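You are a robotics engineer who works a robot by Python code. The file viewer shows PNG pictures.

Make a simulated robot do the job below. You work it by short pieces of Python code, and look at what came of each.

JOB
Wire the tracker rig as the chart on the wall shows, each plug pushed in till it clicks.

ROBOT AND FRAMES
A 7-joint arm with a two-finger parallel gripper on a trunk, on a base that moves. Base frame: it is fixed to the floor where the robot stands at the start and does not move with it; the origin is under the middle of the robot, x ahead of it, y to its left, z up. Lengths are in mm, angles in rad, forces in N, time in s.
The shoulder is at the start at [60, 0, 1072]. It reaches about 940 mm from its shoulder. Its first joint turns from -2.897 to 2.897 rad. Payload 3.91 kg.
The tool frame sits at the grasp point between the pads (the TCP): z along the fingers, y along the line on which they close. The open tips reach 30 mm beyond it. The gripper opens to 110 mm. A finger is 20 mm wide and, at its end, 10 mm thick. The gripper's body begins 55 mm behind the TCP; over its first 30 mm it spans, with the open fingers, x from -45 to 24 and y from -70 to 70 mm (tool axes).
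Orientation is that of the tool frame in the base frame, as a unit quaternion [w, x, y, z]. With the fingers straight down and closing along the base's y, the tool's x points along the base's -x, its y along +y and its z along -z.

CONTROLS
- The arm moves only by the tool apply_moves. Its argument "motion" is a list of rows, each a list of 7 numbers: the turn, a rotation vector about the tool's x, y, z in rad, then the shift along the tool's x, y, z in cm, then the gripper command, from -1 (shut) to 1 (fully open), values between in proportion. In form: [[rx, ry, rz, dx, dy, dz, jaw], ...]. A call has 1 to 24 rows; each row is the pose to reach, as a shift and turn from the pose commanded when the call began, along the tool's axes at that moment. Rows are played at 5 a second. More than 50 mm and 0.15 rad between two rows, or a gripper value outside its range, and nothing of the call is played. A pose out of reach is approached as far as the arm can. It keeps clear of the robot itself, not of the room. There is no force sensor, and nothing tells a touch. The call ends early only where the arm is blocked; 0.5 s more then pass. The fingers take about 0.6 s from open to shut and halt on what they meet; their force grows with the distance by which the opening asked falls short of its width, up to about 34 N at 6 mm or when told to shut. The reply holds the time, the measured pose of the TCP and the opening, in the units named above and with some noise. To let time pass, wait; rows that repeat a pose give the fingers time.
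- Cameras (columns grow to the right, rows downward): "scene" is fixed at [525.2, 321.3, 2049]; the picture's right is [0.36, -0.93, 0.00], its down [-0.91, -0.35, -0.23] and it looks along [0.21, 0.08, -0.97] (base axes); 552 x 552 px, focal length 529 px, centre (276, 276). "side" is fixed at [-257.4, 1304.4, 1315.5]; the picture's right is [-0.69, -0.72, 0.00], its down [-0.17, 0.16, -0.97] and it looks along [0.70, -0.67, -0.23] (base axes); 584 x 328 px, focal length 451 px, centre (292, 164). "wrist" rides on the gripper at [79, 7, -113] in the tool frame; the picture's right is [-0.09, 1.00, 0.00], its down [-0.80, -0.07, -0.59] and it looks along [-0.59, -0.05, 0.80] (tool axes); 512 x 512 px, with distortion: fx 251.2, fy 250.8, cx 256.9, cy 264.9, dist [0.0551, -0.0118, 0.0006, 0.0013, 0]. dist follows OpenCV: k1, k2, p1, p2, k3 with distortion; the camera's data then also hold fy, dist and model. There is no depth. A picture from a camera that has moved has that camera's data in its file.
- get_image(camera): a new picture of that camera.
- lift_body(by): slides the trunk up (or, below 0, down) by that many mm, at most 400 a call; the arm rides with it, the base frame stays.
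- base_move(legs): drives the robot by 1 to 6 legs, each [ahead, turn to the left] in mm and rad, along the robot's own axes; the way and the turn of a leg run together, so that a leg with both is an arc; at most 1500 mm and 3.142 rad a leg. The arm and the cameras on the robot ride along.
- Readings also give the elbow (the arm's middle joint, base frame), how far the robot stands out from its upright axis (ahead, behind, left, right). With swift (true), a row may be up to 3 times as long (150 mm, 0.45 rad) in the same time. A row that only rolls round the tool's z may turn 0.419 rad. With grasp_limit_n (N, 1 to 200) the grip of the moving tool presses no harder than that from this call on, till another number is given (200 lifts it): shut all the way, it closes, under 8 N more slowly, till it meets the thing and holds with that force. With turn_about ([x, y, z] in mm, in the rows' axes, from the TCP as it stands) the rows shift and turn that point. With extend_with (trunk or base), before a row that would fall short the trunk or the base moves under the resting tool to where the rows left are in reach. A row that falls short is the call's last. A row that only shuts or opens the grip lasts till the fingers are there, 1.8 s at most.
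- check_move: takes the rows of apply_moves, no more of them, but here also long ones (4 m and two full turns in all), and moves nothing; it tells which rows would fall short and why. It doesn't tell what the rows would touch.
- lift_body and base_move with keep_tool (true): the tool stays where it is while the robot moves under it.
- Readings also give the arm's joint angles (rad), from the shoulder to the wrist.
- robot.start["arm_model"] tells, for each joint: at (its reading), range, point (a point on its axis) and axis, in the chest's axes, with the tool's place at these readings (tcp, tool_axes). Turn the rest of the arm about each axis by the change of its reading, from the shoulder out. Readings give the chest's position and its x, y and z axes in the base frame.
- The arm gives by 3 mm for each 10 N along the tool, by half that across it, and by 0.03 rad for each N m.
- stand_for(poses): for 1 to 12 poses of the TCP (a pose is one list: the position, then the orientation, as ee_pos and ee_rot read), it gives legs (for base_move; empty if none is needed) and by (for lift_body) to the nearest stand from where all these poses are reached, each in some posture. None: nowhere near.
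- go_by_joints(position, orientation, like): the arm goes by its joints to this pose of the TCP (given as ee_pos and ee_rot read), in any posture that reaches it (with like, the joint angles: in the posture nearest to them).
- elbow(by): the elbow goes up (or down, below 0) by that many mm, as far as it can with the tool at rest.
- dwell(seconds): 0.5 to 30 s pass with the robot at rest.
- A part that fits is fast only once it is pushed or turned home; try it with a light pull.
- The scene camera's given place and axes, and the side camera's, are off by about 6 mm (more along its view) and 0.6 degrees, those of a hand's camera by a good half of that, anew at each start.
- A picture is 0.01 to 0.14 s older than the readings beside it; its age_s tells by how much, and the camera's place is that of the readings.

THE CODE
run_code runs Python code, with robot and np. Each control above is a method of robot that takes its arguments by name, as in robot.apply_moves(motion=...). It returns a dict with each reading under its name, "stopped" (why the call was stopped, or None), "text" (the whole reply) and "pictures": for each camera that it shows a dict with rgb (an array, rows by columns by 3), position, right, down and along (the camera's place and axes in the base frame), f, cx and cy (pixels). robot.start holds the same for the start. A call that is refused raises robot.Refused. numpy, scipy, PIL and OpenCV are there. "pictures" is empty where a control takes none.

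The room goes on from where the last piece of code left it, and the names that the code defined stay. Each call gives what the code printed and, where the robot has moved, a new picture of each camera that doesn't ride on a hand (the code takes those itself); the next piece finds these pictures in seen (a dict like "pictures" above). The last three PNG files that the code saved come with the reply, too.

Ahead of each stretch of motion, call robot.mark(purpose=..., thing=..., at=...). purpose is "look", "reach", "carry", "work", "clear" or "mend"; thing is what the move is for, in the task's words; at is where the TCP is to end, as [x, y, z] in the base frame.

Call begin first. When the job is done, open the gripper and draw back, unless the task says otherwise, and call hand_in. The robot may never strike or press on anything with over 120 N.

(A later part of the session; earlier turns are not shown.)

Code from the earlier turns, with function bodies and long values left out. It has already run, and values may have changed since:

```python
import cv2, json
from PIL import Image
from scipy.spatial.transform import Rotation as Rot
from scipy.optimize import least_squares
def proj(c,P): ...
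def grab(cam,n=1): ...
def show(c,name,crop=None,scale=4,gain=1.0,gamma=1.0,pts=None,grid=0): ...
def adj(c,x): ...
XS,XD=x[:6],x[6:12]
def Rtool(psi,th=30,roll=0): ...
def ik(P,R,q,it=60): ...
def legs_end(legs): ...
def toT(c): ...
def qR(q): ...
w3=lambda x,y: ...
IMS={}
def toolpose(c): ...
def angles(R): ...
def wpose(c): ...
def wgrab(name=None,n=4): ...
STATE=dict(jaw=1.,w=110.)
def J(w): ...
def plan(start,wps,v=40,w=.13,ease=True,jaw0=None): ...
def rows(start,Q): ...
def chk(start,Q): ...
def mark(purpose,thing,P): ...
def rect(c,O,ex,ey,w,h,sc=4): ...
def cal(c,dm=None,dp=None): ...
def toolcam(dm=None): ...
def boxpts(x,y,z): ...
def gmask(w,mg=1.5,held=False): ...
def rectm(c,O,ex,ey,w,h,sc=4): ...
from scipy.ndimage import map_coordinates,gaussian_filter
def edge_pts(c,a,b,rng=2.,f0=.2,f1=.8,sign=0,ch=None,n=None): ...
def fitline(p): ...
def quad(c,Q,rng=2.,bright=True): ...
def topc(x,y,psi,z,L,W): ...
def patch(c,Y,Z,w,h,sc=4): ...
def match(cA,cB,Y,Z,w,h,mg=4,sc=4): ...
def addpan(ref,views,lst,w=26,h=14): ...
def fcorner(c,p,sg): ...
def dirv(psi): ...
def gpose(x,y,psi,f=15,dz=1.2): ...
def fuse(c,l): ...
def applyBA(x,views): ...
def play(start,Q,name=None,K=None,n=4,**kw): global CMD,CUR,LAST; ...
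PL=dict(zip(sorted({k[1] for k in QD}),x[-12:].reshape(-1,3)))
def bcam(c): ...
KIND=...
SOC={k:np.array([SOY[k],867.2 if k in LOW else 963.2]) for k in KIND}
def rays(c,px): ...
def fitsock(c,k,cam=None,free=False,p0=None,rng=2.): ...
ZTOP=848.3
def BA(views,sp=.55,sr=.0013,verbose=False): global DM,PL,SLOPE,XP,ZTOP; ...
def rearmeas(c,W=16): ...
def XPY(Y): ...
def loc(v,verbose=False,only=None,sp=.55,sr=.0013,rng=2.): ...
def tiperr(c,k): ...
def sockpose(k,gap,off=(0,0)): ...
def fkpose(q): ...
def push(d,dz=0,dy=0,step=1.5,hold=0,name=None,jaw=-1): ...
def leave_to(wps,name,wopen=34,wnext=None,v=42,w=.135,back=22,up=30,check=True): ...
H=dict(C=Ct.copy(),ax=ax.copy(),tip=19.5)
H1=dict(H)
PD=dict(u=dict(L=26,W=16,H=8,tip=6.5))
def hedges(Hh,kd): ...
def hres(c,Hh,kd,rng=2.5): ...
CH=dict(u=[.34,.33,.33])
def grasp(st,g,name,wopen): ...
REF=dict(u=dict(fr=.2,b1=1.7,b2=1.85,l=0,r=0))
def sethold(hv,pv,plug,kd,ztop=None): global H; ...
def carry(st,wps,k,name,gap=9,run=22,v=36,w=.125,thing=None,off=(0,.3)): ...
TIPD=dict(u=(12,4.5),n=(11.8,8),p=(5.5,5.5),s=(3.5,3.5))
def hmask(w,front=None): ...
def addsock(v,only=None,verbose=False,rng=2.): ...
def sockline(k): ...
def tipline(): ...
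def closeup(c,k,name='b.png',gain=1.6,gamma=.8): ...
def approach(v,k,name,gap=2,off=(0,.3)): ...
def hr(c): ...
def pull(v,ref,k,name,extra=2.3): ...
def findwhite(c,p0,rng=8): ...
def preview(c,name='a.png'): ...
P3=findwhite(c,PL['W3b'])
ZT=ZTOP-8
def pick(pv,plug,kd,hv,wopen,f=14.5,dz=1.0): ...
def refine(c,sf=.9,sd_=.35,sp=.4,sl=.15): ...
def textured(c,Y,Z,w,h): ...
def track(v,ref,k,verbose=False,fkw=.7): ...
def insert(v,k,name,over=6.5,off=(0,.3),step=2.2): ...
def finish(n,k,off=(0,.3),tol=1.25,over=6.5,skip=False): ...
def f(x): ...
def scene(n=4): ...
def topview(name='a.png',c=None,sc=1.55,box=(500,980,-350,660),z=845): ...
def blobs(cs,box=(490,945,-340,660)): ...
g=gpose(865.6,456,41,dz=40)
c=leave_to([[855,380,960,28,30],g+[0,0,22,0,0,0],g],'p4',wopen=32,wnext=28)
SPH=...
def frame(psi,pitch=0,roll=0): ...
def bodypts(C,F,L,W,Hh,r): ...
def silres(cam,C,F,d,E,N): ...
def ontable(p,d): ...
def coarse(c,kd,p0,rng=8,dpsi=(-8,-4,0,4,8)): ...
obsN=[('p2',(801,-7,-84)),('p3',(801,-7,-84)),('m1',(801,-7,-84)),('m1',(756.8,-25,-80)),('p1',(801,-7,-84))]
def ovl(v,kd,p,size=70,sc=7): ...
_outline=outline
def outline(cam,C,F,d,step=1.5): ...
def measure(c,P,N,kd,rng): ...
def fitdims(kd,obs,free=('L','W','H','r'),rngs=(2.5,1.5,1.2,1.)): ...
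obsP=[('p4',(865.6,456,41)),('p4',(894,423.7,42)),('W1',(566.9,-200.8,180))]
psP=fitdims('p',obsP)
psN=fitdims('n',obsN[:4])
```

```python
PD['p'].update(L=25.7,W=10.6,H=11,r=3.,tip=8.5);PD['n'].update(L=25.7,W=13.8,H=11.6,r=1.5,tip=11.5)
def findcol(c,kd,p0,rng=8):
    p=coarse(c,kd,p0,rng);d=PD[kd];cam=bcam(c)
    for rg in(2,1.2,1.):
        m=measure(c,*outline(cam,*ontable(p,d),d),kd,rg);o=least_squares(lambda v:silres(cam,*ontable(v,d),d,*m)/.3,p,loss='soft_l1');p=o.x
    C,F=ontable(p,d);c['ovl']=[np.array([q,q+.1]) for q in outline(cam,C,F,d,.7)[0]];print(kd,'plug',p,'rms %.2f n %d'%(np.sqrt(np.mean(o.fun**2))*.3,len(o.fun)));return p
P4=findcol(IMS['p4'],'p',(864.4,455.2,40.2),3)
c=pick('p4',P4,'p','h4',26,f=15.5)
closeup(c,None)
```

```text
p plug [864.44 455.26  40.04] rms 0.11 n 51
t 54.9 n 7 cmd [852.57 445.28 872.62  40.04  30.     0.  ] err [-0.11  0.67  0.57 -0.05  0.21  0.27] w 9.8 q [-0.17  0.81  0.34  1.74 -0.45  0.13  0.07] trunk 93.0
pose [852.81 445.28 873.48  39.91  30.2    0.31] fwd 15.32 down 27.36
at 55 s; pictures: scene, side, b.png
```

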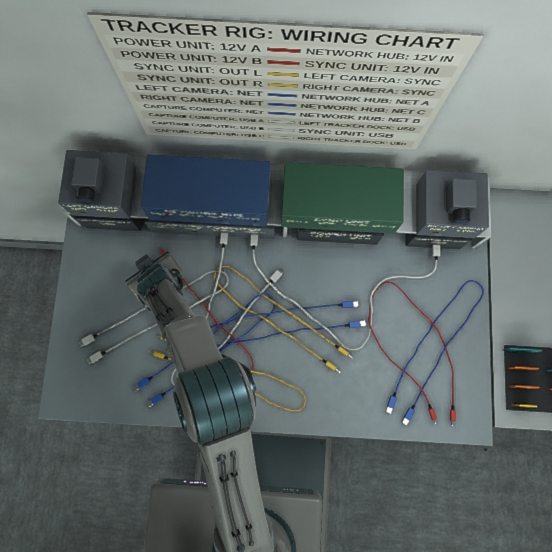

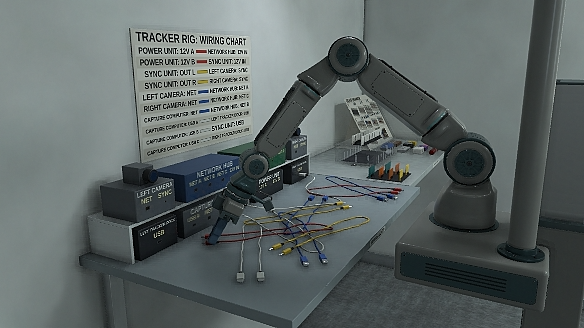

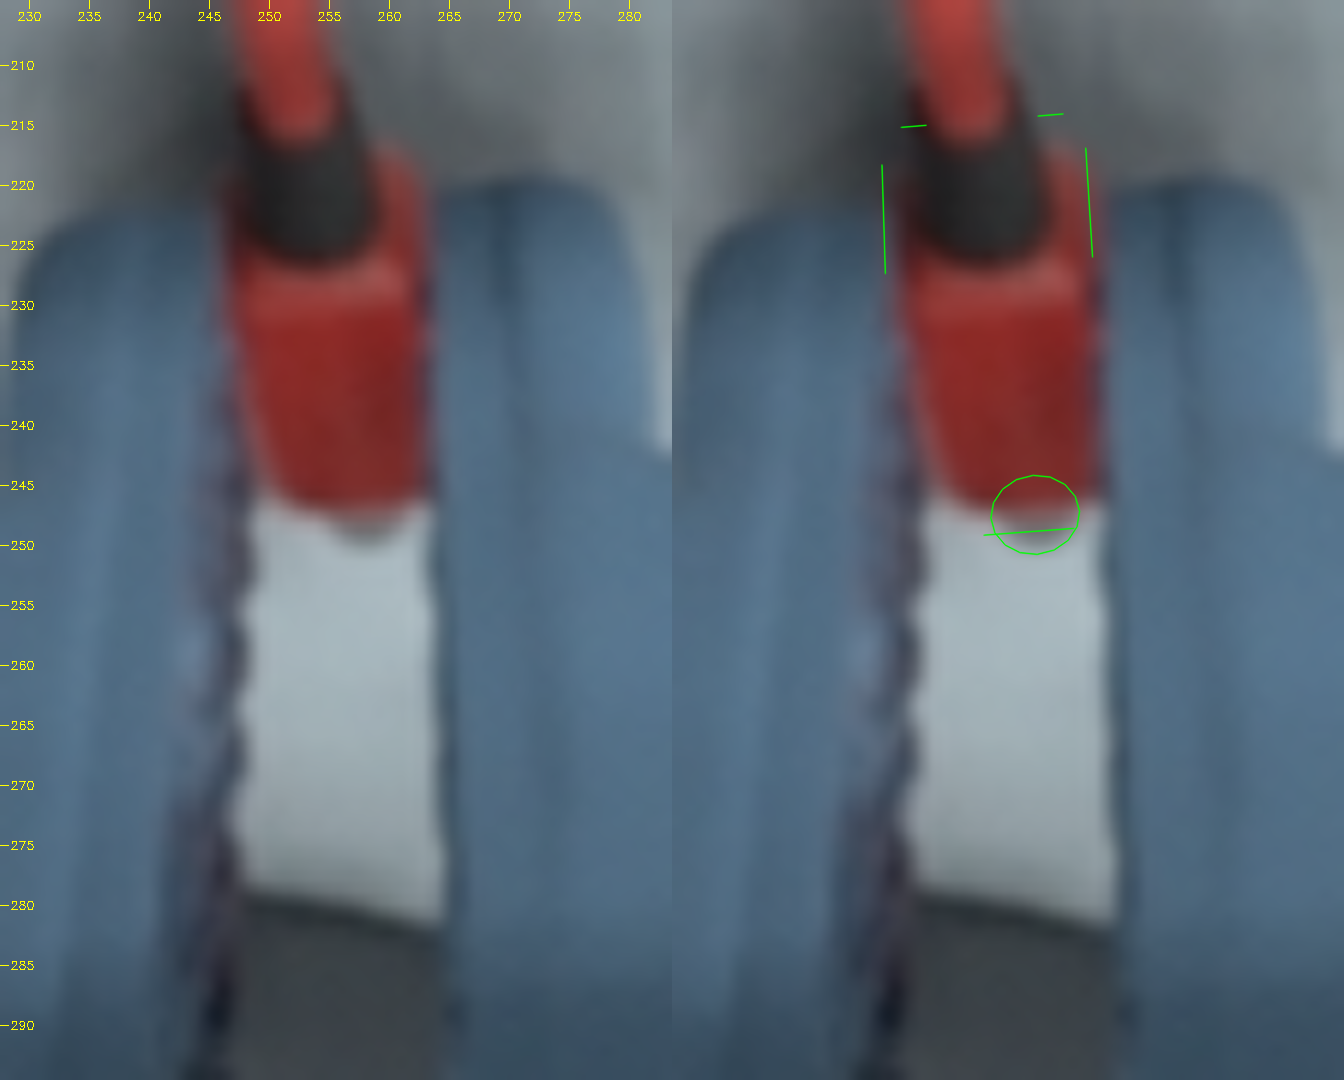

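```python
_hedges=hedges
RR=dict(u=3.4,p=3.4,n=3.4,s=3.7);PD['u']['r']=0.
def hedges(Hh,kd):
    d=PD[kd];a=Hh['ax'];y=np.array([0,1.,0]);up=np.cross(a,y);C=Hh['C'];L,W,T,r=d['L']/2,d['W']/2,d['H']/2,d['r'];R=RR[kd]
    F=C+(L-r+.45*r)*a+(T-r+.89*r)*up;w=min(W*.5,W-r-.3)
    return dict(fr=[F-w*y,F+w*y],rl=[C-L*a+(R-.1)*up-1.1*y,C-L*a+(R-.1)*up+1.1*y],
      l=[C-(L+.3)*a-.8*up-(R-.1)*y,C-(L+.3)*a+.8*up-(R-.1)*y],r=[C-(L+.3)*a-.8*up+(R-.1)*y,C-(L+.3)*a+.8*up+(R-.1)*y])
CB=dict(u=[.34,.33,.33],p=[1,0,0],n=[0,0,1],s=[.5,.5,0])
def hres(c,Hh,kd,rng=2.5):
    tc=toolcam();out={}
    for k,E in hedges(Hh,kd).items():
        a,b=proj(tc,E);t=(b-a)/np.linalg.norm(b-a);nn=np.array([-t[1],t[0]]);sg=dict(fr=-1,rl=1,l=1,r=-1)[k]
        if k=='fr' and kd!='u':
            E_,_=measure(c,a+np.linspace(0,1,5)[:,None]*(b-a),np.tile(nn,(5,1)),kd,rng);out[k]=float(np.median((E_-a)@nn)) if len(E_) else np.nan;continue
        e=edge_pts(c,a,b,rng,0,1,sign=sg,ch=CB[kd]);out[k]=float(np.median((e[:,:2]-a)@nn)) if len(e) else np.nan
    return out
Hs=dict(H)
for hv,pv,pl,iv in(('h2','p2',PL['W3a'],'i2'),('h3','p3',P3,'i3')):
    REF.pop('u',None);sethold(hv,pv,pl,'u')
    if hv=='h3': H['C']=H['C']-.78*H['ax']-.11*np.cross(H['ax'],[0,1,0])
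    for v in(hv,iv): print(v,{k:round(e,2) for k,e in hres(IMS[v],H,'u').items()})
for v in('h1','i1'): print(v,{k:round(e,2) for k,e in hres(IMS[v],H1,'u').items()})
H=Hs;print('red',{k:round(e,2) for k,e in hres(IMS['h4'],H,'p').items()});closeup(IMS['h4'],None)
```

```text
pose [876.94  37.4  872.39  87.8   29.71  -0.01] fwd 14.26 down 27.77
h2 {'fr': 0.5, 'rl': 1.0, 'l': 0.3, 'r': -0.6}
i2 {'fr': 0.7, 'rl': 0.7, 'l': 0.2, 'r': -0.2}
pose [832.43  37.19 872.33  87.67  30.27  -0.03] fwd 16.16 down 27.72
h3 {'fr': 0.6, 'rl': 1.1, 'l': 0.4, 'r': -0.5}
i3 {'fr': 0.4, 'rl': 0.5, 'l': 0.3, 'r': -0.2}
h1 {'fr': 0.1, 'rl': 2.1, 'l': 0.5, 'r': -0.3}
i1 {'fr': 0.2, 'rl': 2.0, 'l': 0.4, 'r': -0.2}
red {'fr': -0.2, 'rl': 0.4, 'l': 1.4, 'r': -0.3}
at 55 s; pictures: b.png
```

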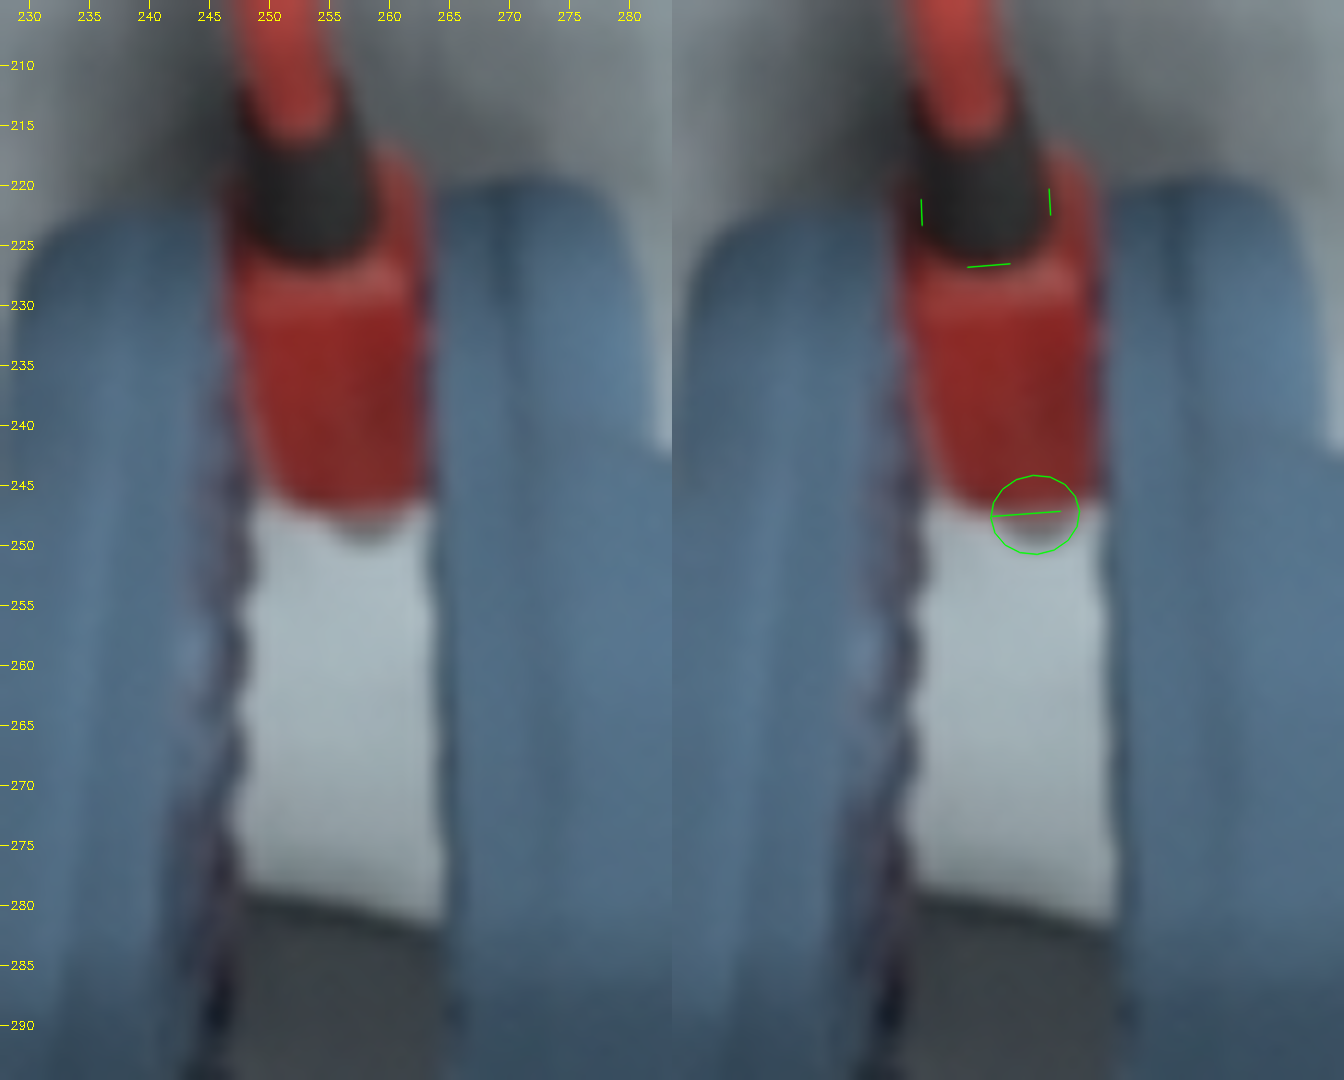

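```python
REF['p']=dict(fr=-.1,rl=.5,l=1.0,r=-.3);REF['u']=dict(fr=.5,rl=.7,l=.3,r=-.3)
def arrive(n,k,rng=4,gain=1.1):
    v='i%s'%n;c=IMS[v];refine(c);c.pop('mask',None);loc(v,True,rng=rng);e=tiperr(c,k);show(c,'a.png',(0,0,512,330),2.5,gain=gain);closeup(c,k);return e
c=carry(IMS['h4']['bpose'],[[848,441,940,40,30],[815,330,980,12,30],[805,130,965,-15,30],[835,62,912,-3,30]],'pwA','i4',gap=11,thing='red cable plug to POWER UNIT: 12V A')
arrive(4,'pwA')
```

```text
t 59.2 n 19 cmd [899.85  65.1  895.92  -0.02  30.2    0.  ] err [ 0.45 -0.65  0.93  0.4   0.12 -0.11] w 9.8 q [ 0.39  0.74  0.27  1.77 -0.41  0.14  0.12] trunk 93.0
elbow [504.0, 230.2, 1326.9]
refine fwd,up,pitch,lat [0.32 0.11 0.2  0.02]
hold {'fr': 0.2, 'rl': -0.5, 'l': -0.6, 'r': 0.3}
   pwB [ 0.72 -0.33] rms 2.8 con 96 frac 1.00 sc 1.13
loc ['pwB'] dp [-0.09 -0.61  0.29 -0.2  -0.05 -0.15] res [-0.33  0.18] pose [900.2   63.84 897.14   0.38  30.32  -0.12]
tip-socket [-10.27  -1.03   1.79] yaw,pitch [0.38 0.32] roll -0.12
at 59 s; pictures: scene, side, a.png, b.png
```

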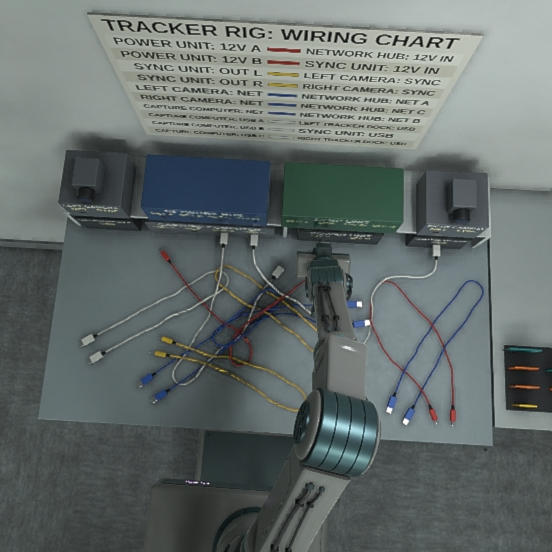

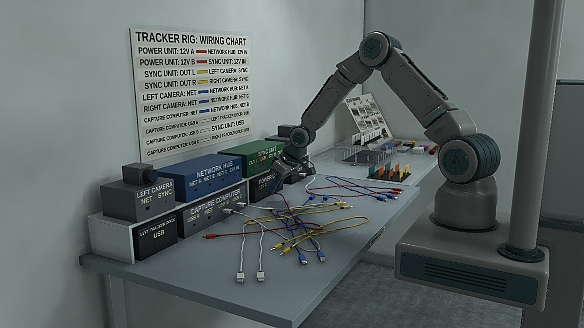

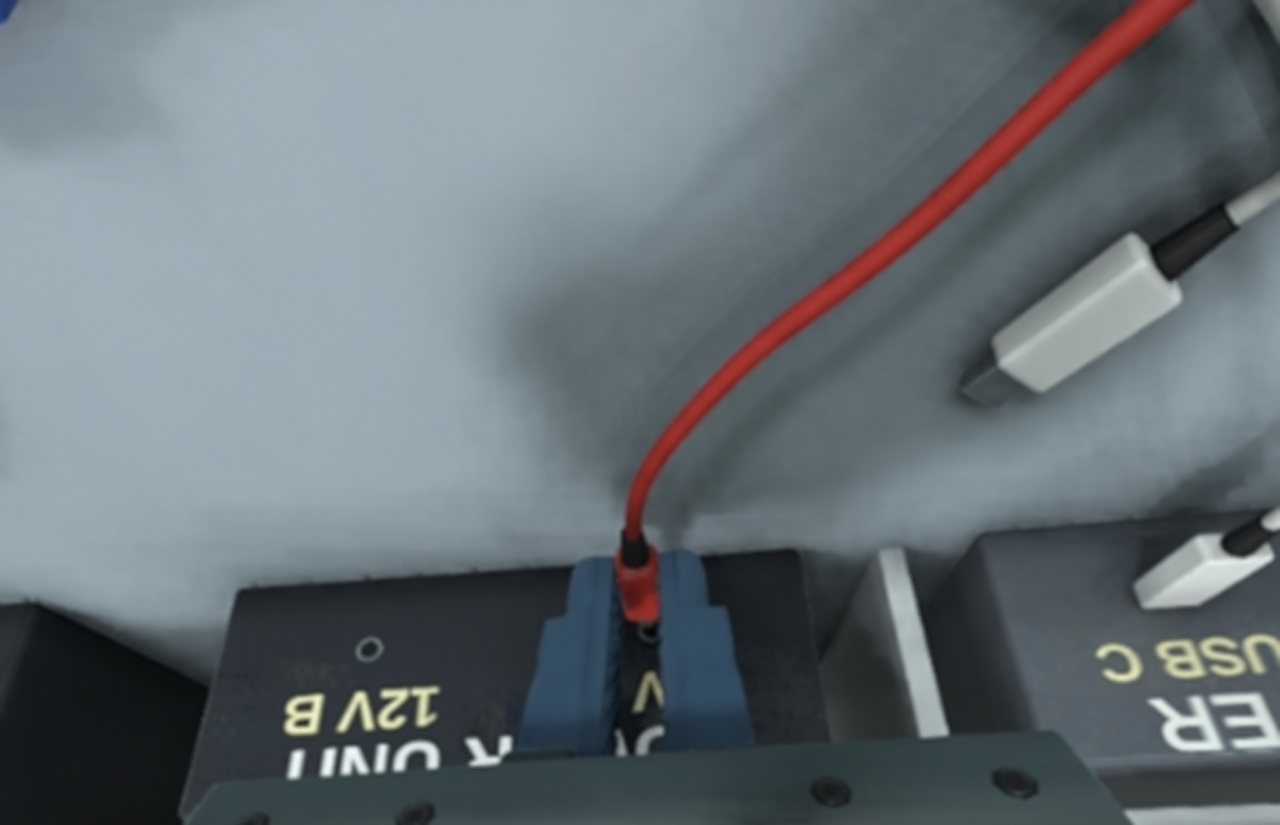

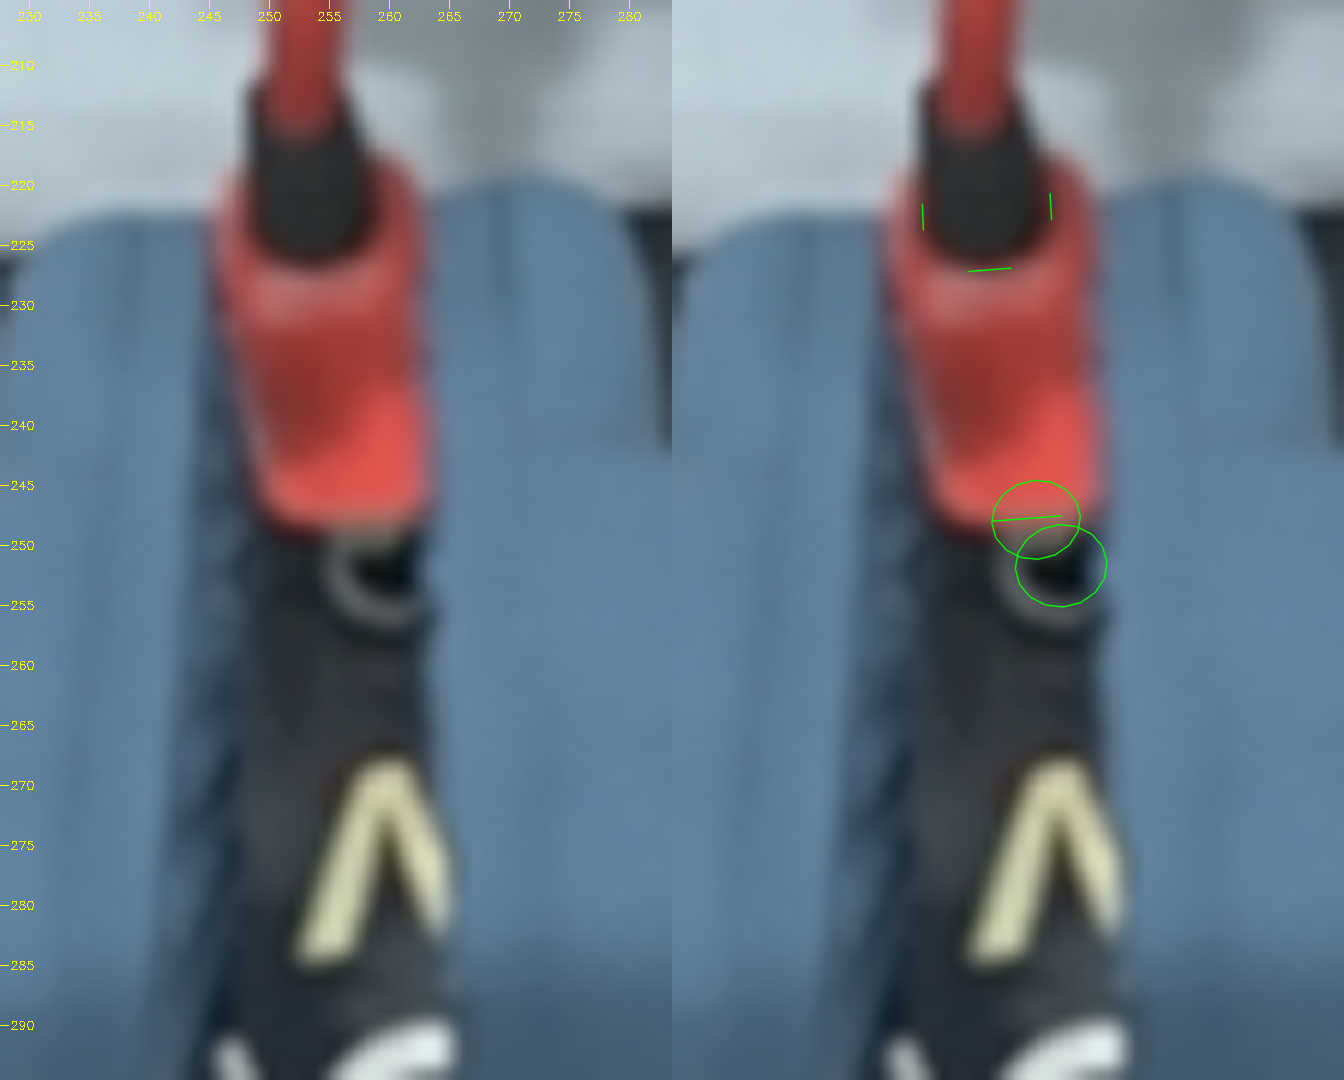

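```python
ok=finish(4,'pwA',off=(0.1,.2))
```

```text
t 60.2 n 3 cmd [907.63  65.18 895.76  -0.02  29.99   0.  ] err [ 0.85 -0.4   0.34 -0.17  0.3  -0.03] w 9.8 q [ 0.38  0.76  0.26  1.74 -0.4   0.15  0.13] trunk 93.0
track n 8 centre 0 dp [-0.4   0.03 -0.35] maxres 0.4 pose [908.08  64.81 895.74  -0.19  30.29  -0.09]
tip-socket [-2.41 -0.42  0.38] yaw,pitch [-0.19  0.3 ] roll -0.09
t 62.2 n 9 cmd [925.63  65.18 895.76  -0.02  29.99   0.  ] err [-7.37  0.9   0.27  0.01 -1.14 -0.34] w 9.8 q [ 0.4   0.79  0.31  1.68 -0.5   0.23  0.21] trunk 93.0
track n 7 centre 0 dp [ 0.73 -0.47  0.8 ] maxres 0.5 pose [918.98  65.6  896.83  -0.05  28.88  -0.34]
tip-socket [7.82 0.34 0.56] yaw,pitch [-0.06 -1.11] roll -0.34
hold {'fr': 0.2, 'rl': -0.6, 'l': -0.8, 'r': 0.2}
t 63.1 n 3 cmd [916.18  65.18 895.76  -0.02  29.99   0.  ] err [ 1.63  0.13 -0.06  0.06 -0.02 -0.36] w 9.8 q [ 0.39  0.78  0.3   1.7  -0.5   0.18  0.22] trunk 93.0
track n 7 centre 0 dp [0.65 0.24 0.45] maxres 1.2 pose [918.46  65.55 896.15  -0.02  30.05  -0.32]
tip-socket [7.86 0.31 0.63] yaw,pitch [-0.02  0.06] roll -0.32
hold {'fr': 0.2, 'rl': -0.6, 'l': -0.8, 'r': 0.2}
HOLDS
at 63 s; pictures: scene, side, b.png
```

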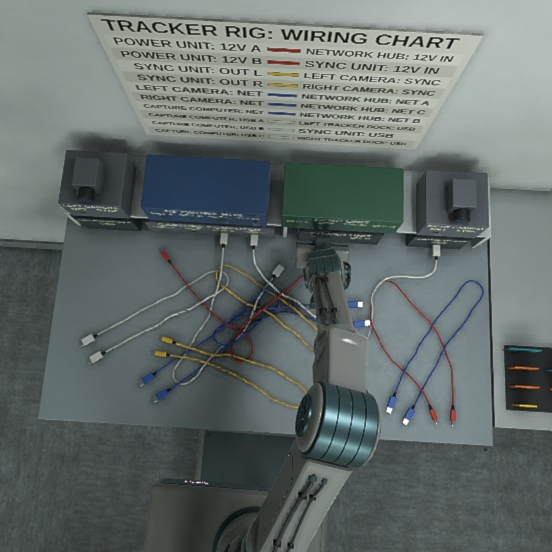

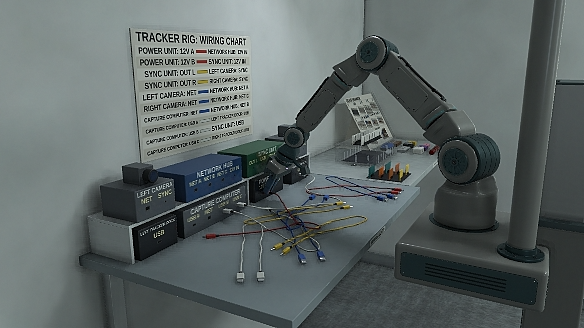

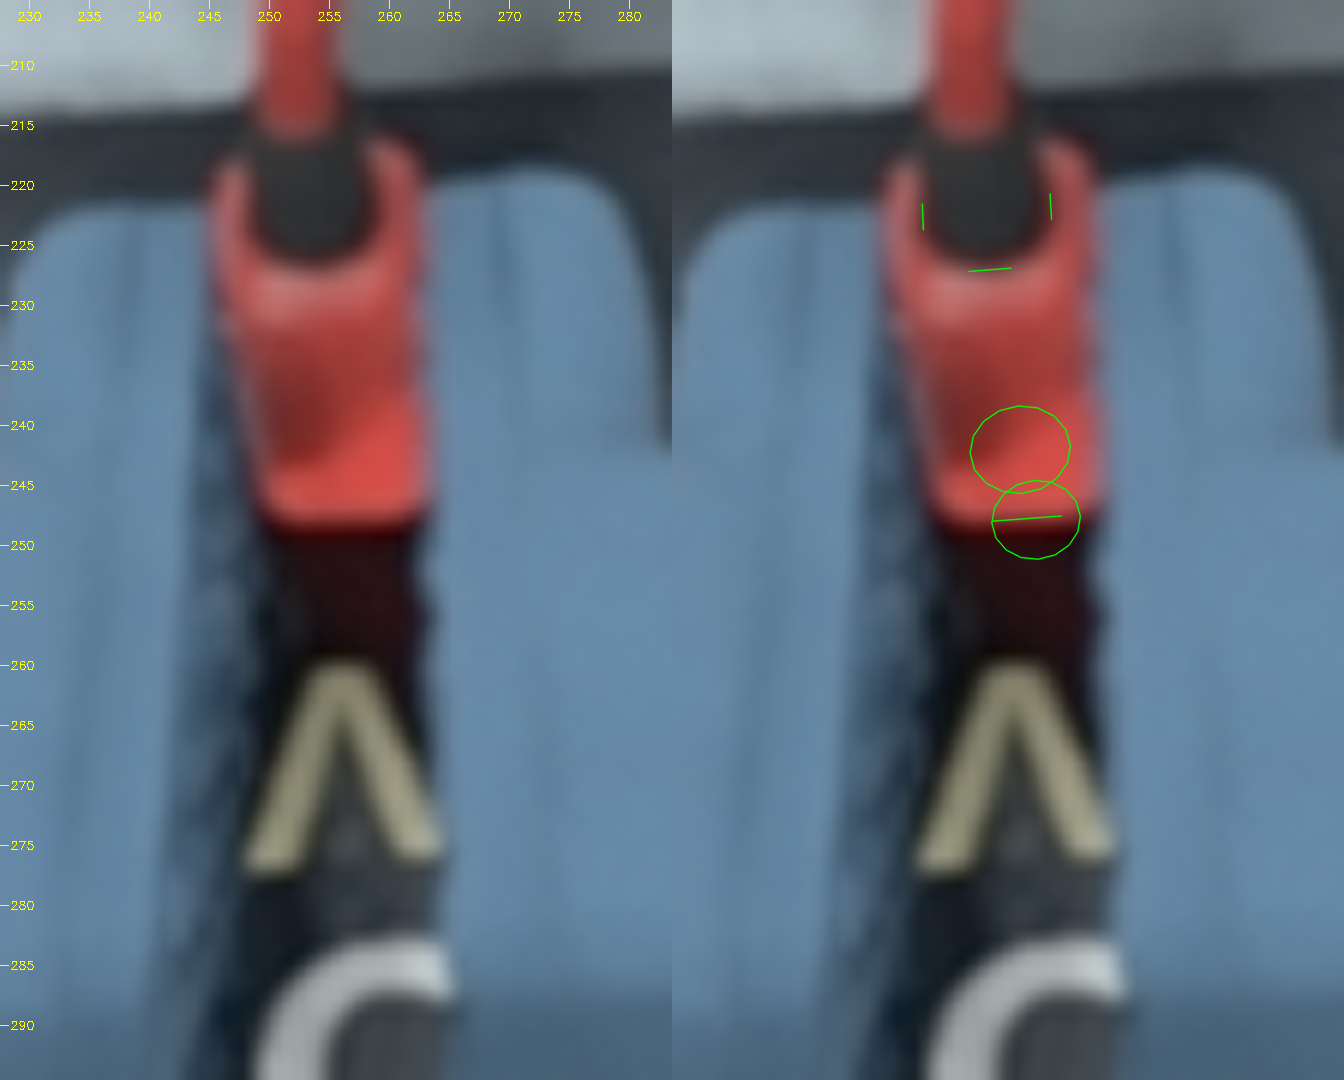

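```python
c=IMS['n4'];show(c,'a.png',(340,0,512,200),6,gain=1.3,grid=10)
cs=topview('b.png',sc=3,box=(540,960,-30,480));blobs(cs)
sdn=toT(adj(grab('side',4),XD));show(sdn,'c.png',(195,190,345,275),10,gain=1.4)
```

```text
red [891.6 421.5] axis 41 area 250
red [696.8 397.3] axis 74 area 201
red [665.3 408.7] axis 85 area 204
red [ 567.8 -244.4] axis 178 area 287
red [ 567.1 -201.4] axis 23 area 282
yel [696.8 397.4] axis 74 area 236
yel [665.2 408.7] axis 85 area 239
blue [802.2 -18. ] axis 91 area 296
blue [757.7 -34.4] axis 101 area 330
blue [610.5 431.4] axis 127 area 315
blue [ 589.2 -111.2] axis 161 area 342
blue [576.8 396.9] axis 126 area 284
blue [ 565.9 -149.9] axis 151 area 339
white [ 934.9 -212. ] axis 63 area 165
white [761.1 -52.9] axis 162 area 135
white [551.5  22.2] axis 79 area 189
at 63 s; pictures: a.png, b.png, c.png
```

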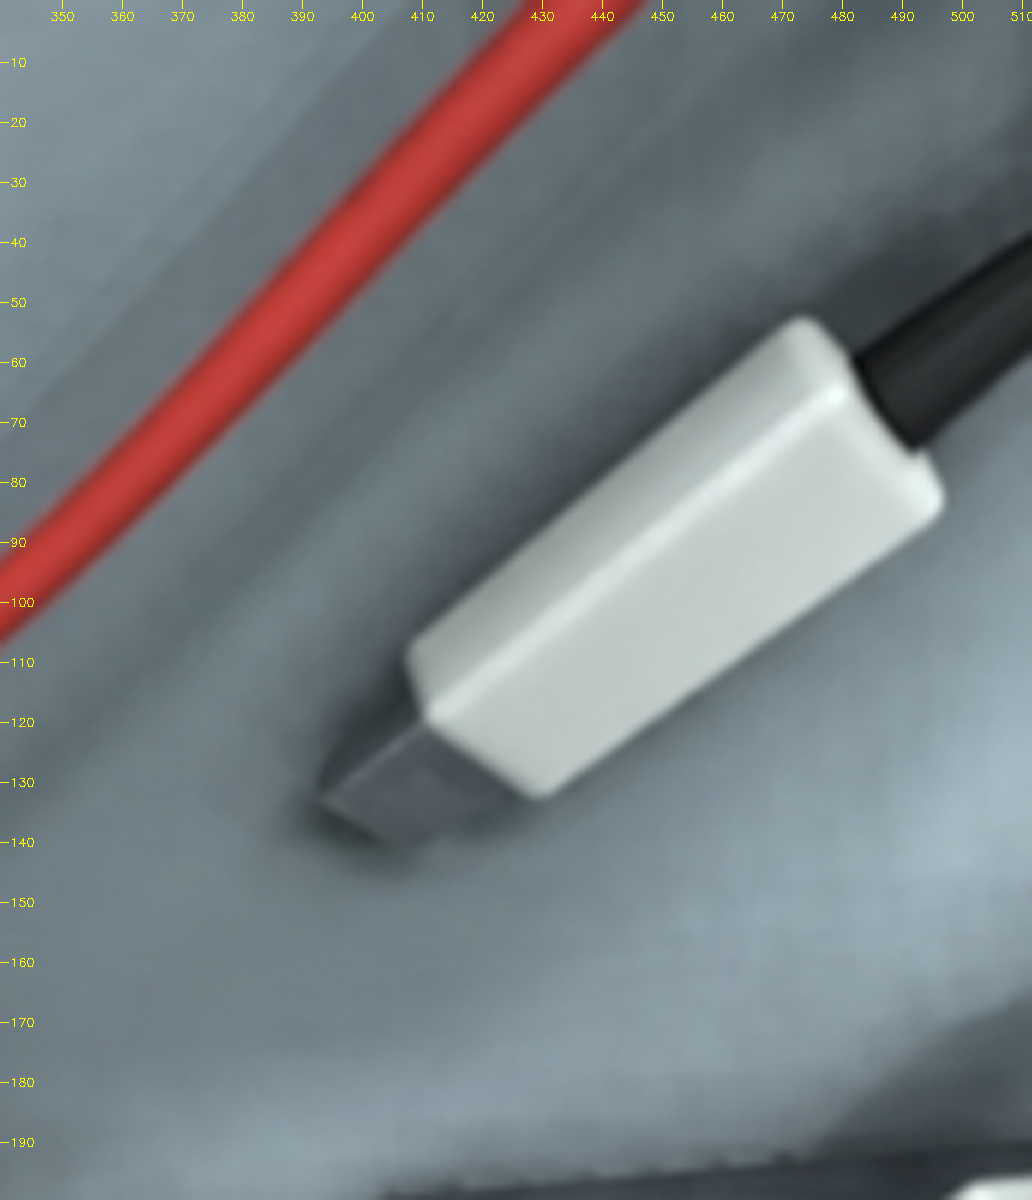

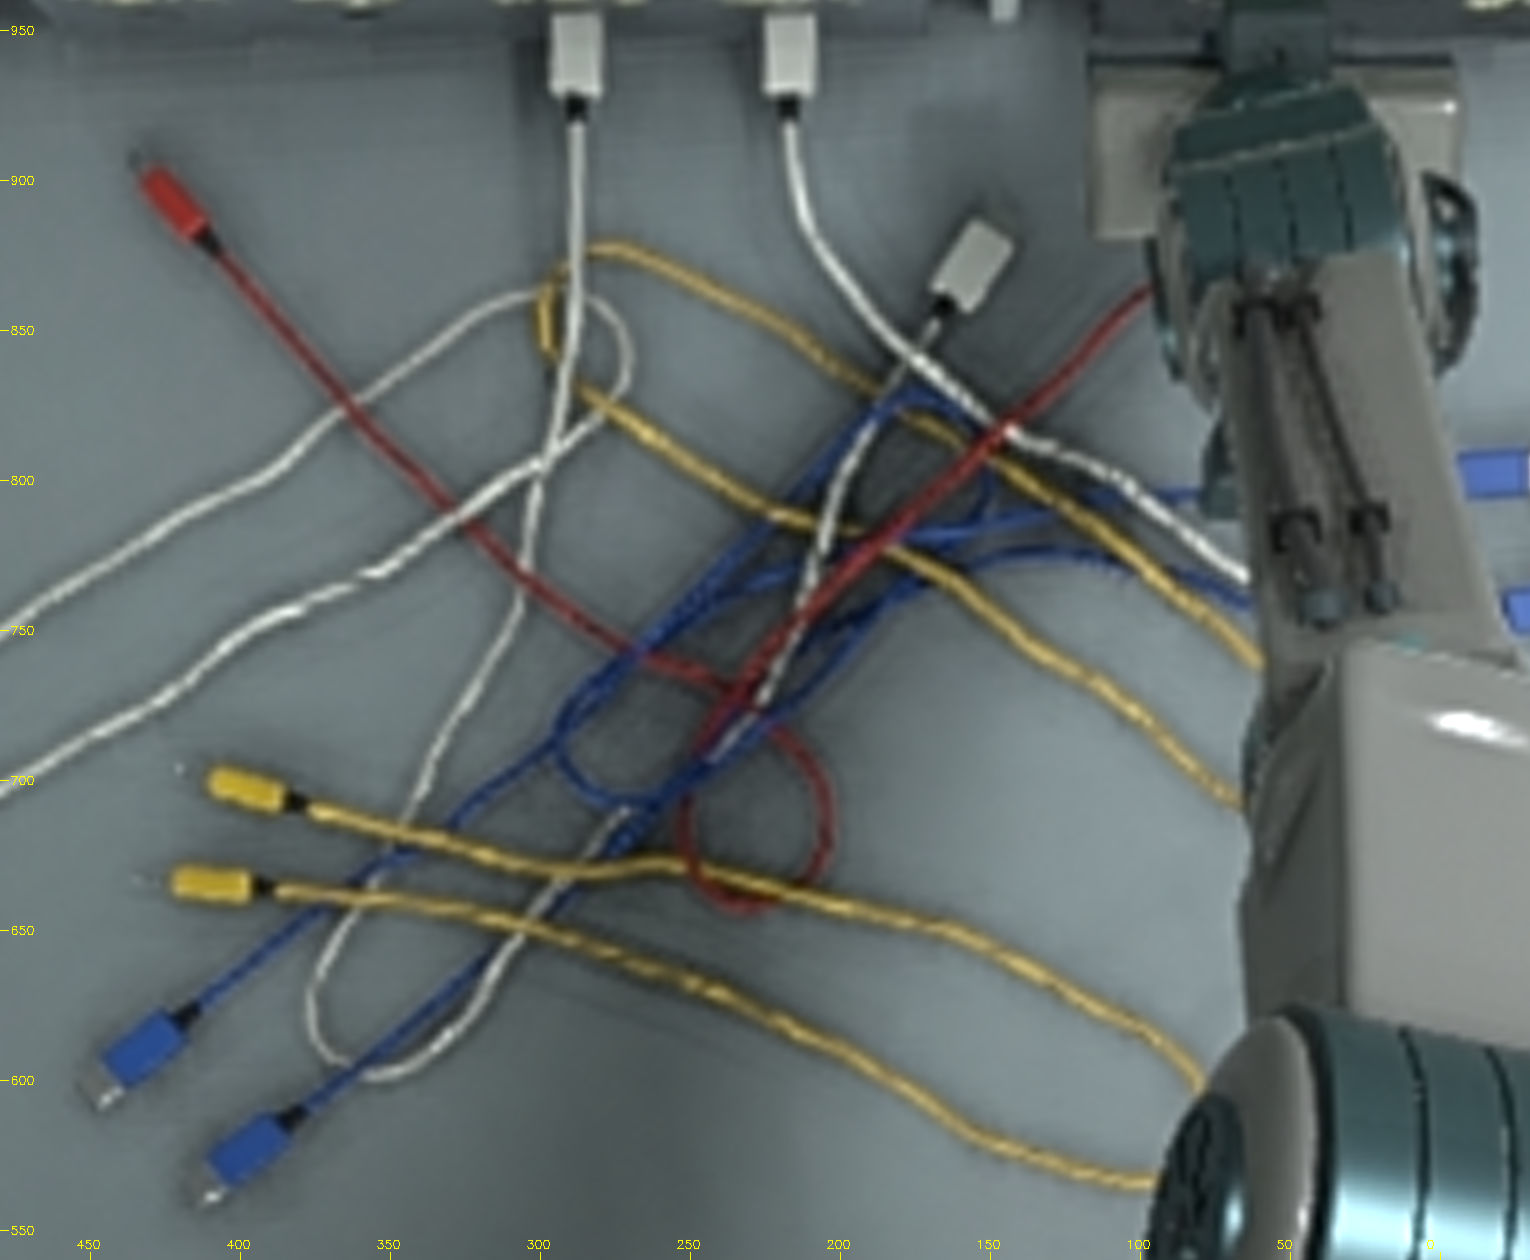

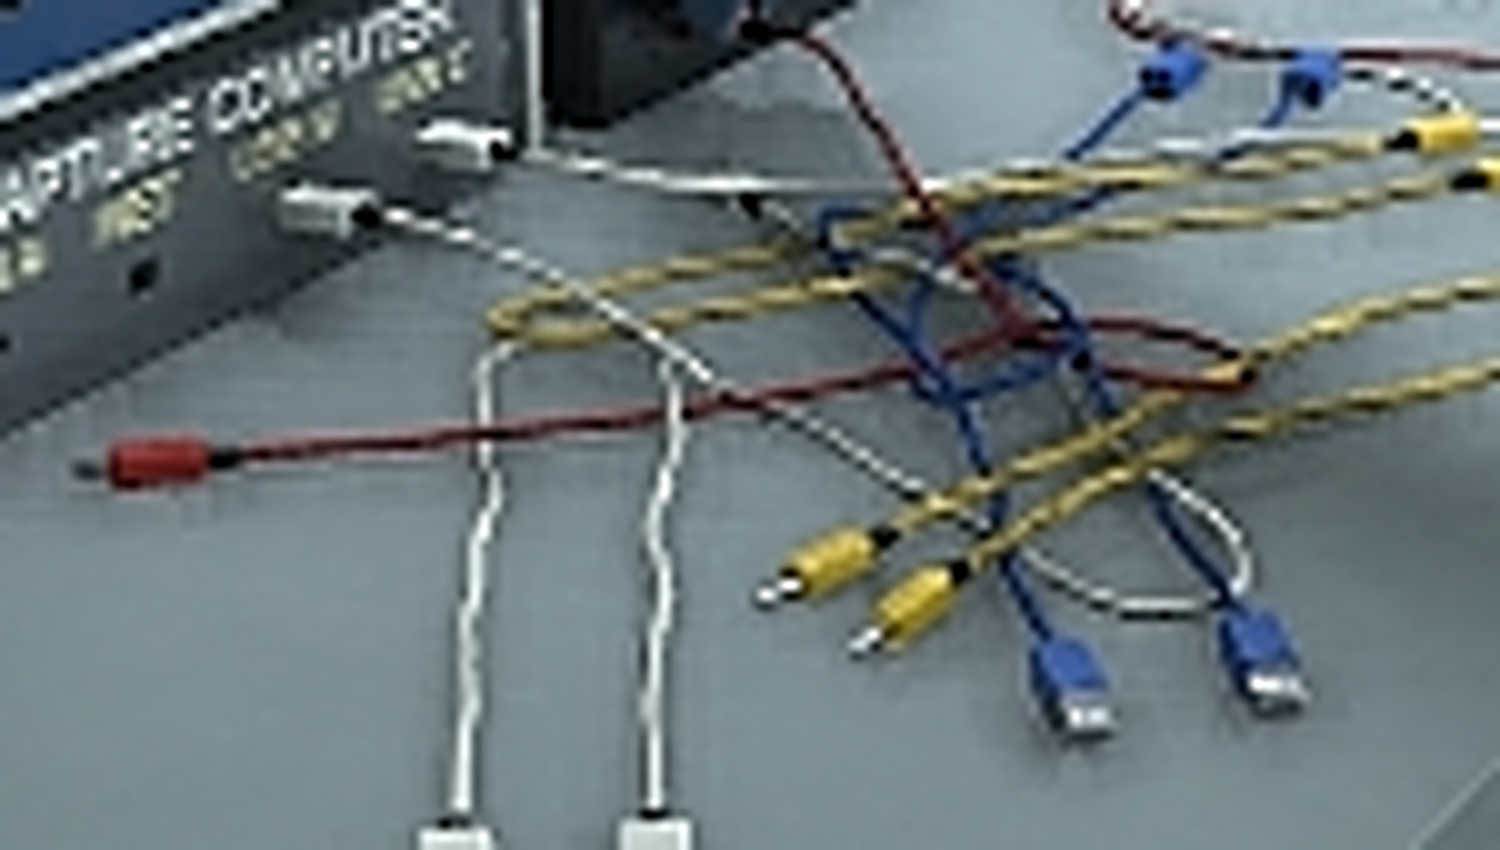

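```python
c=IMS['n4'];cam=bcam(c);Q=np.array([(479.5,64.5),(499,84),(429.5,133.5),(410.5,119.5)])
def box8(v): return v[:3]+boxpts((-13,13),(-8,8),(-4,4))@frame(*v[3:]).T
def top4(v): return v[:3]+np.array([[-13,-8,4],[-13,8,4],[13,8,4],[13,-8,4]])@frame(*v[3:]).T
o=least_squares(lambda v:np.r_[(proj(cam,top4(v))-Q).ravel(),(proj(cam,box8(v)[[0,4]])-[(473,51),(406.5,108)]).ravel()*.5],[872,156,845,-30,0,0]);print(o.x,o.fun)
o2=least_squares(lambda v:(proj(cam,topc(*v,ZTOP,25.85,15.95))-Q).ravel(),[872,156,-30]);print(o2.x,o2.fun)
B=proj(cam,box8(np.r_[o2.x[:2],ZTOP-4,o2.x[2],0,0]));show(c,'a.png',(370,30,512,160),7,gain=1.3,pts=[B[[0,1,3,2,0]],B[[4,5,7,6,4]],B[[0,4]],B[[1,5]],B[[3,7]]])
```

```text
[873.1  157.63 843.28 -33.65  -2.76   0.05] [ 0.08 -0.25 -0.28  0.27  0.34 -0.24 -0.23  0.42  0.13 -0.16  0.1  -0.21]
[872.31 156.58 -34.65] [ 0.54 -1.42 -0.62 -0.05  0.12  1.08 -0.05  1.2 ]
at 63 s; pictures: a.png
```

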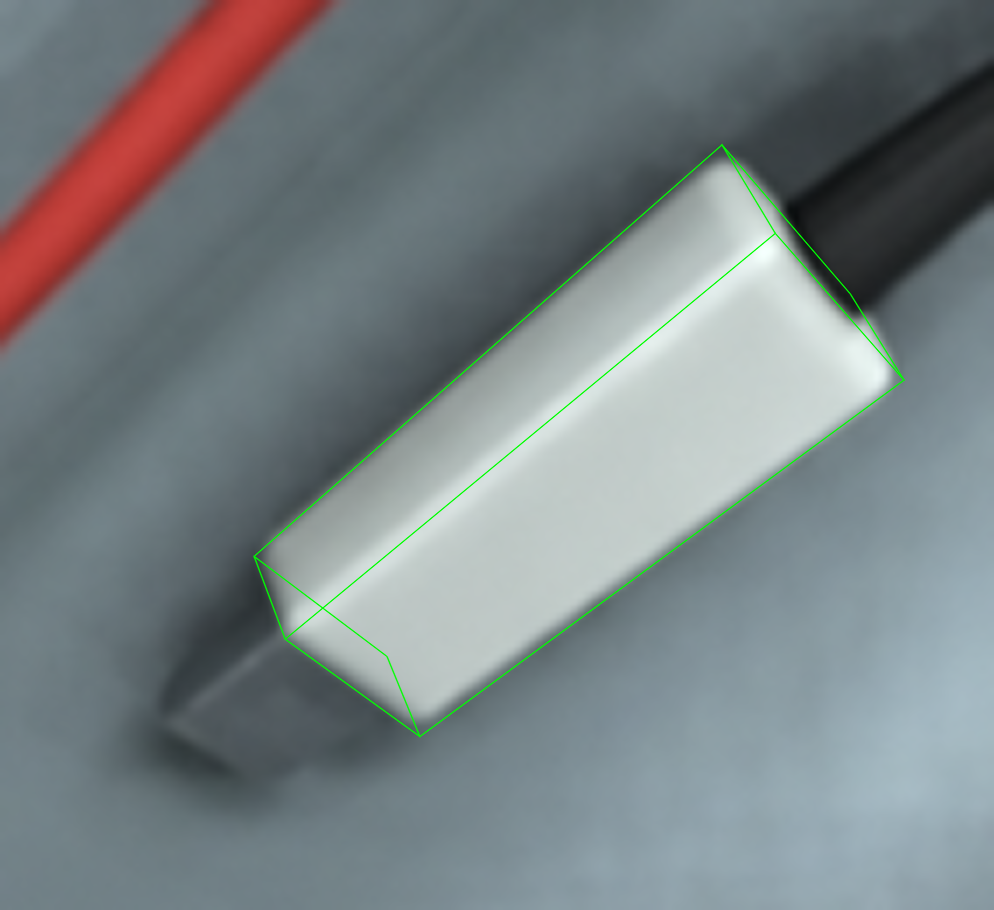

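```python
STATE.update(next='white cable plug',sock=None)
g=gpose(872.5,156.8,-34,dz=40)
c=leave_to([g+[0,0,28,0,0,0],g],'p5',wopen=26,wnext=30)
loc('p5',True,rng=4);P5=findwhite(c,[872.5,156.8,-34]);preview(c)
def flush(c,k,name='b.png'):
    cam=bcam(c);d=PD[KIND[k]];Y,Z=SOC[k];C=np.array([XPY(Y)-d['L']/2,Y,Z]);px=proj(cam,bodypts(C,np.eye(3),d['L'],d['W'],d['H'],max(d['r'],.5)));hl=cv2.convexHull(px.astype(np.float32))[:,0];m=hl.mean(0);s_=int(np.ptp(hl,axis=0).max()*.5+14)
    cr=(max(0,int(m[0])-s_),max(0,int(m[1])-s_),int(m[0])+s_,int(m[1])+s_);sc=max(2,330//s_)
    im=np.hstack([show(c,None,cr,sc,gain=1.5,gamma=.8),show(c,None,cr,sc,gain=1.5,gamma=.8,pts=[np.vstack([hl,hl[:1]])])])
    if name: Image.fromarray(im).save(name)
    return im
flush(c,'pwA')
```

```text
t 66.5 n 8 cmd [860.06 165.19 911.62 -34.    30.     0.  ] err [-0.63  0.36  0.24  0.19  0.1  -0.29] w 29.9 q [-0.47  0.69 -0.45  1.89 -0.3   0.23  1.03] trunk 93.0
loc [] dp [0. 0. 0. 0. 0. 0.] res [] pose [859.43 165.55 911.85 -33.81  30.1   -0.29]
white plug [871.89 155.51 -33.9 ] res 0.51
at 66 s; pictures: scene, side, a.png, b.png
```

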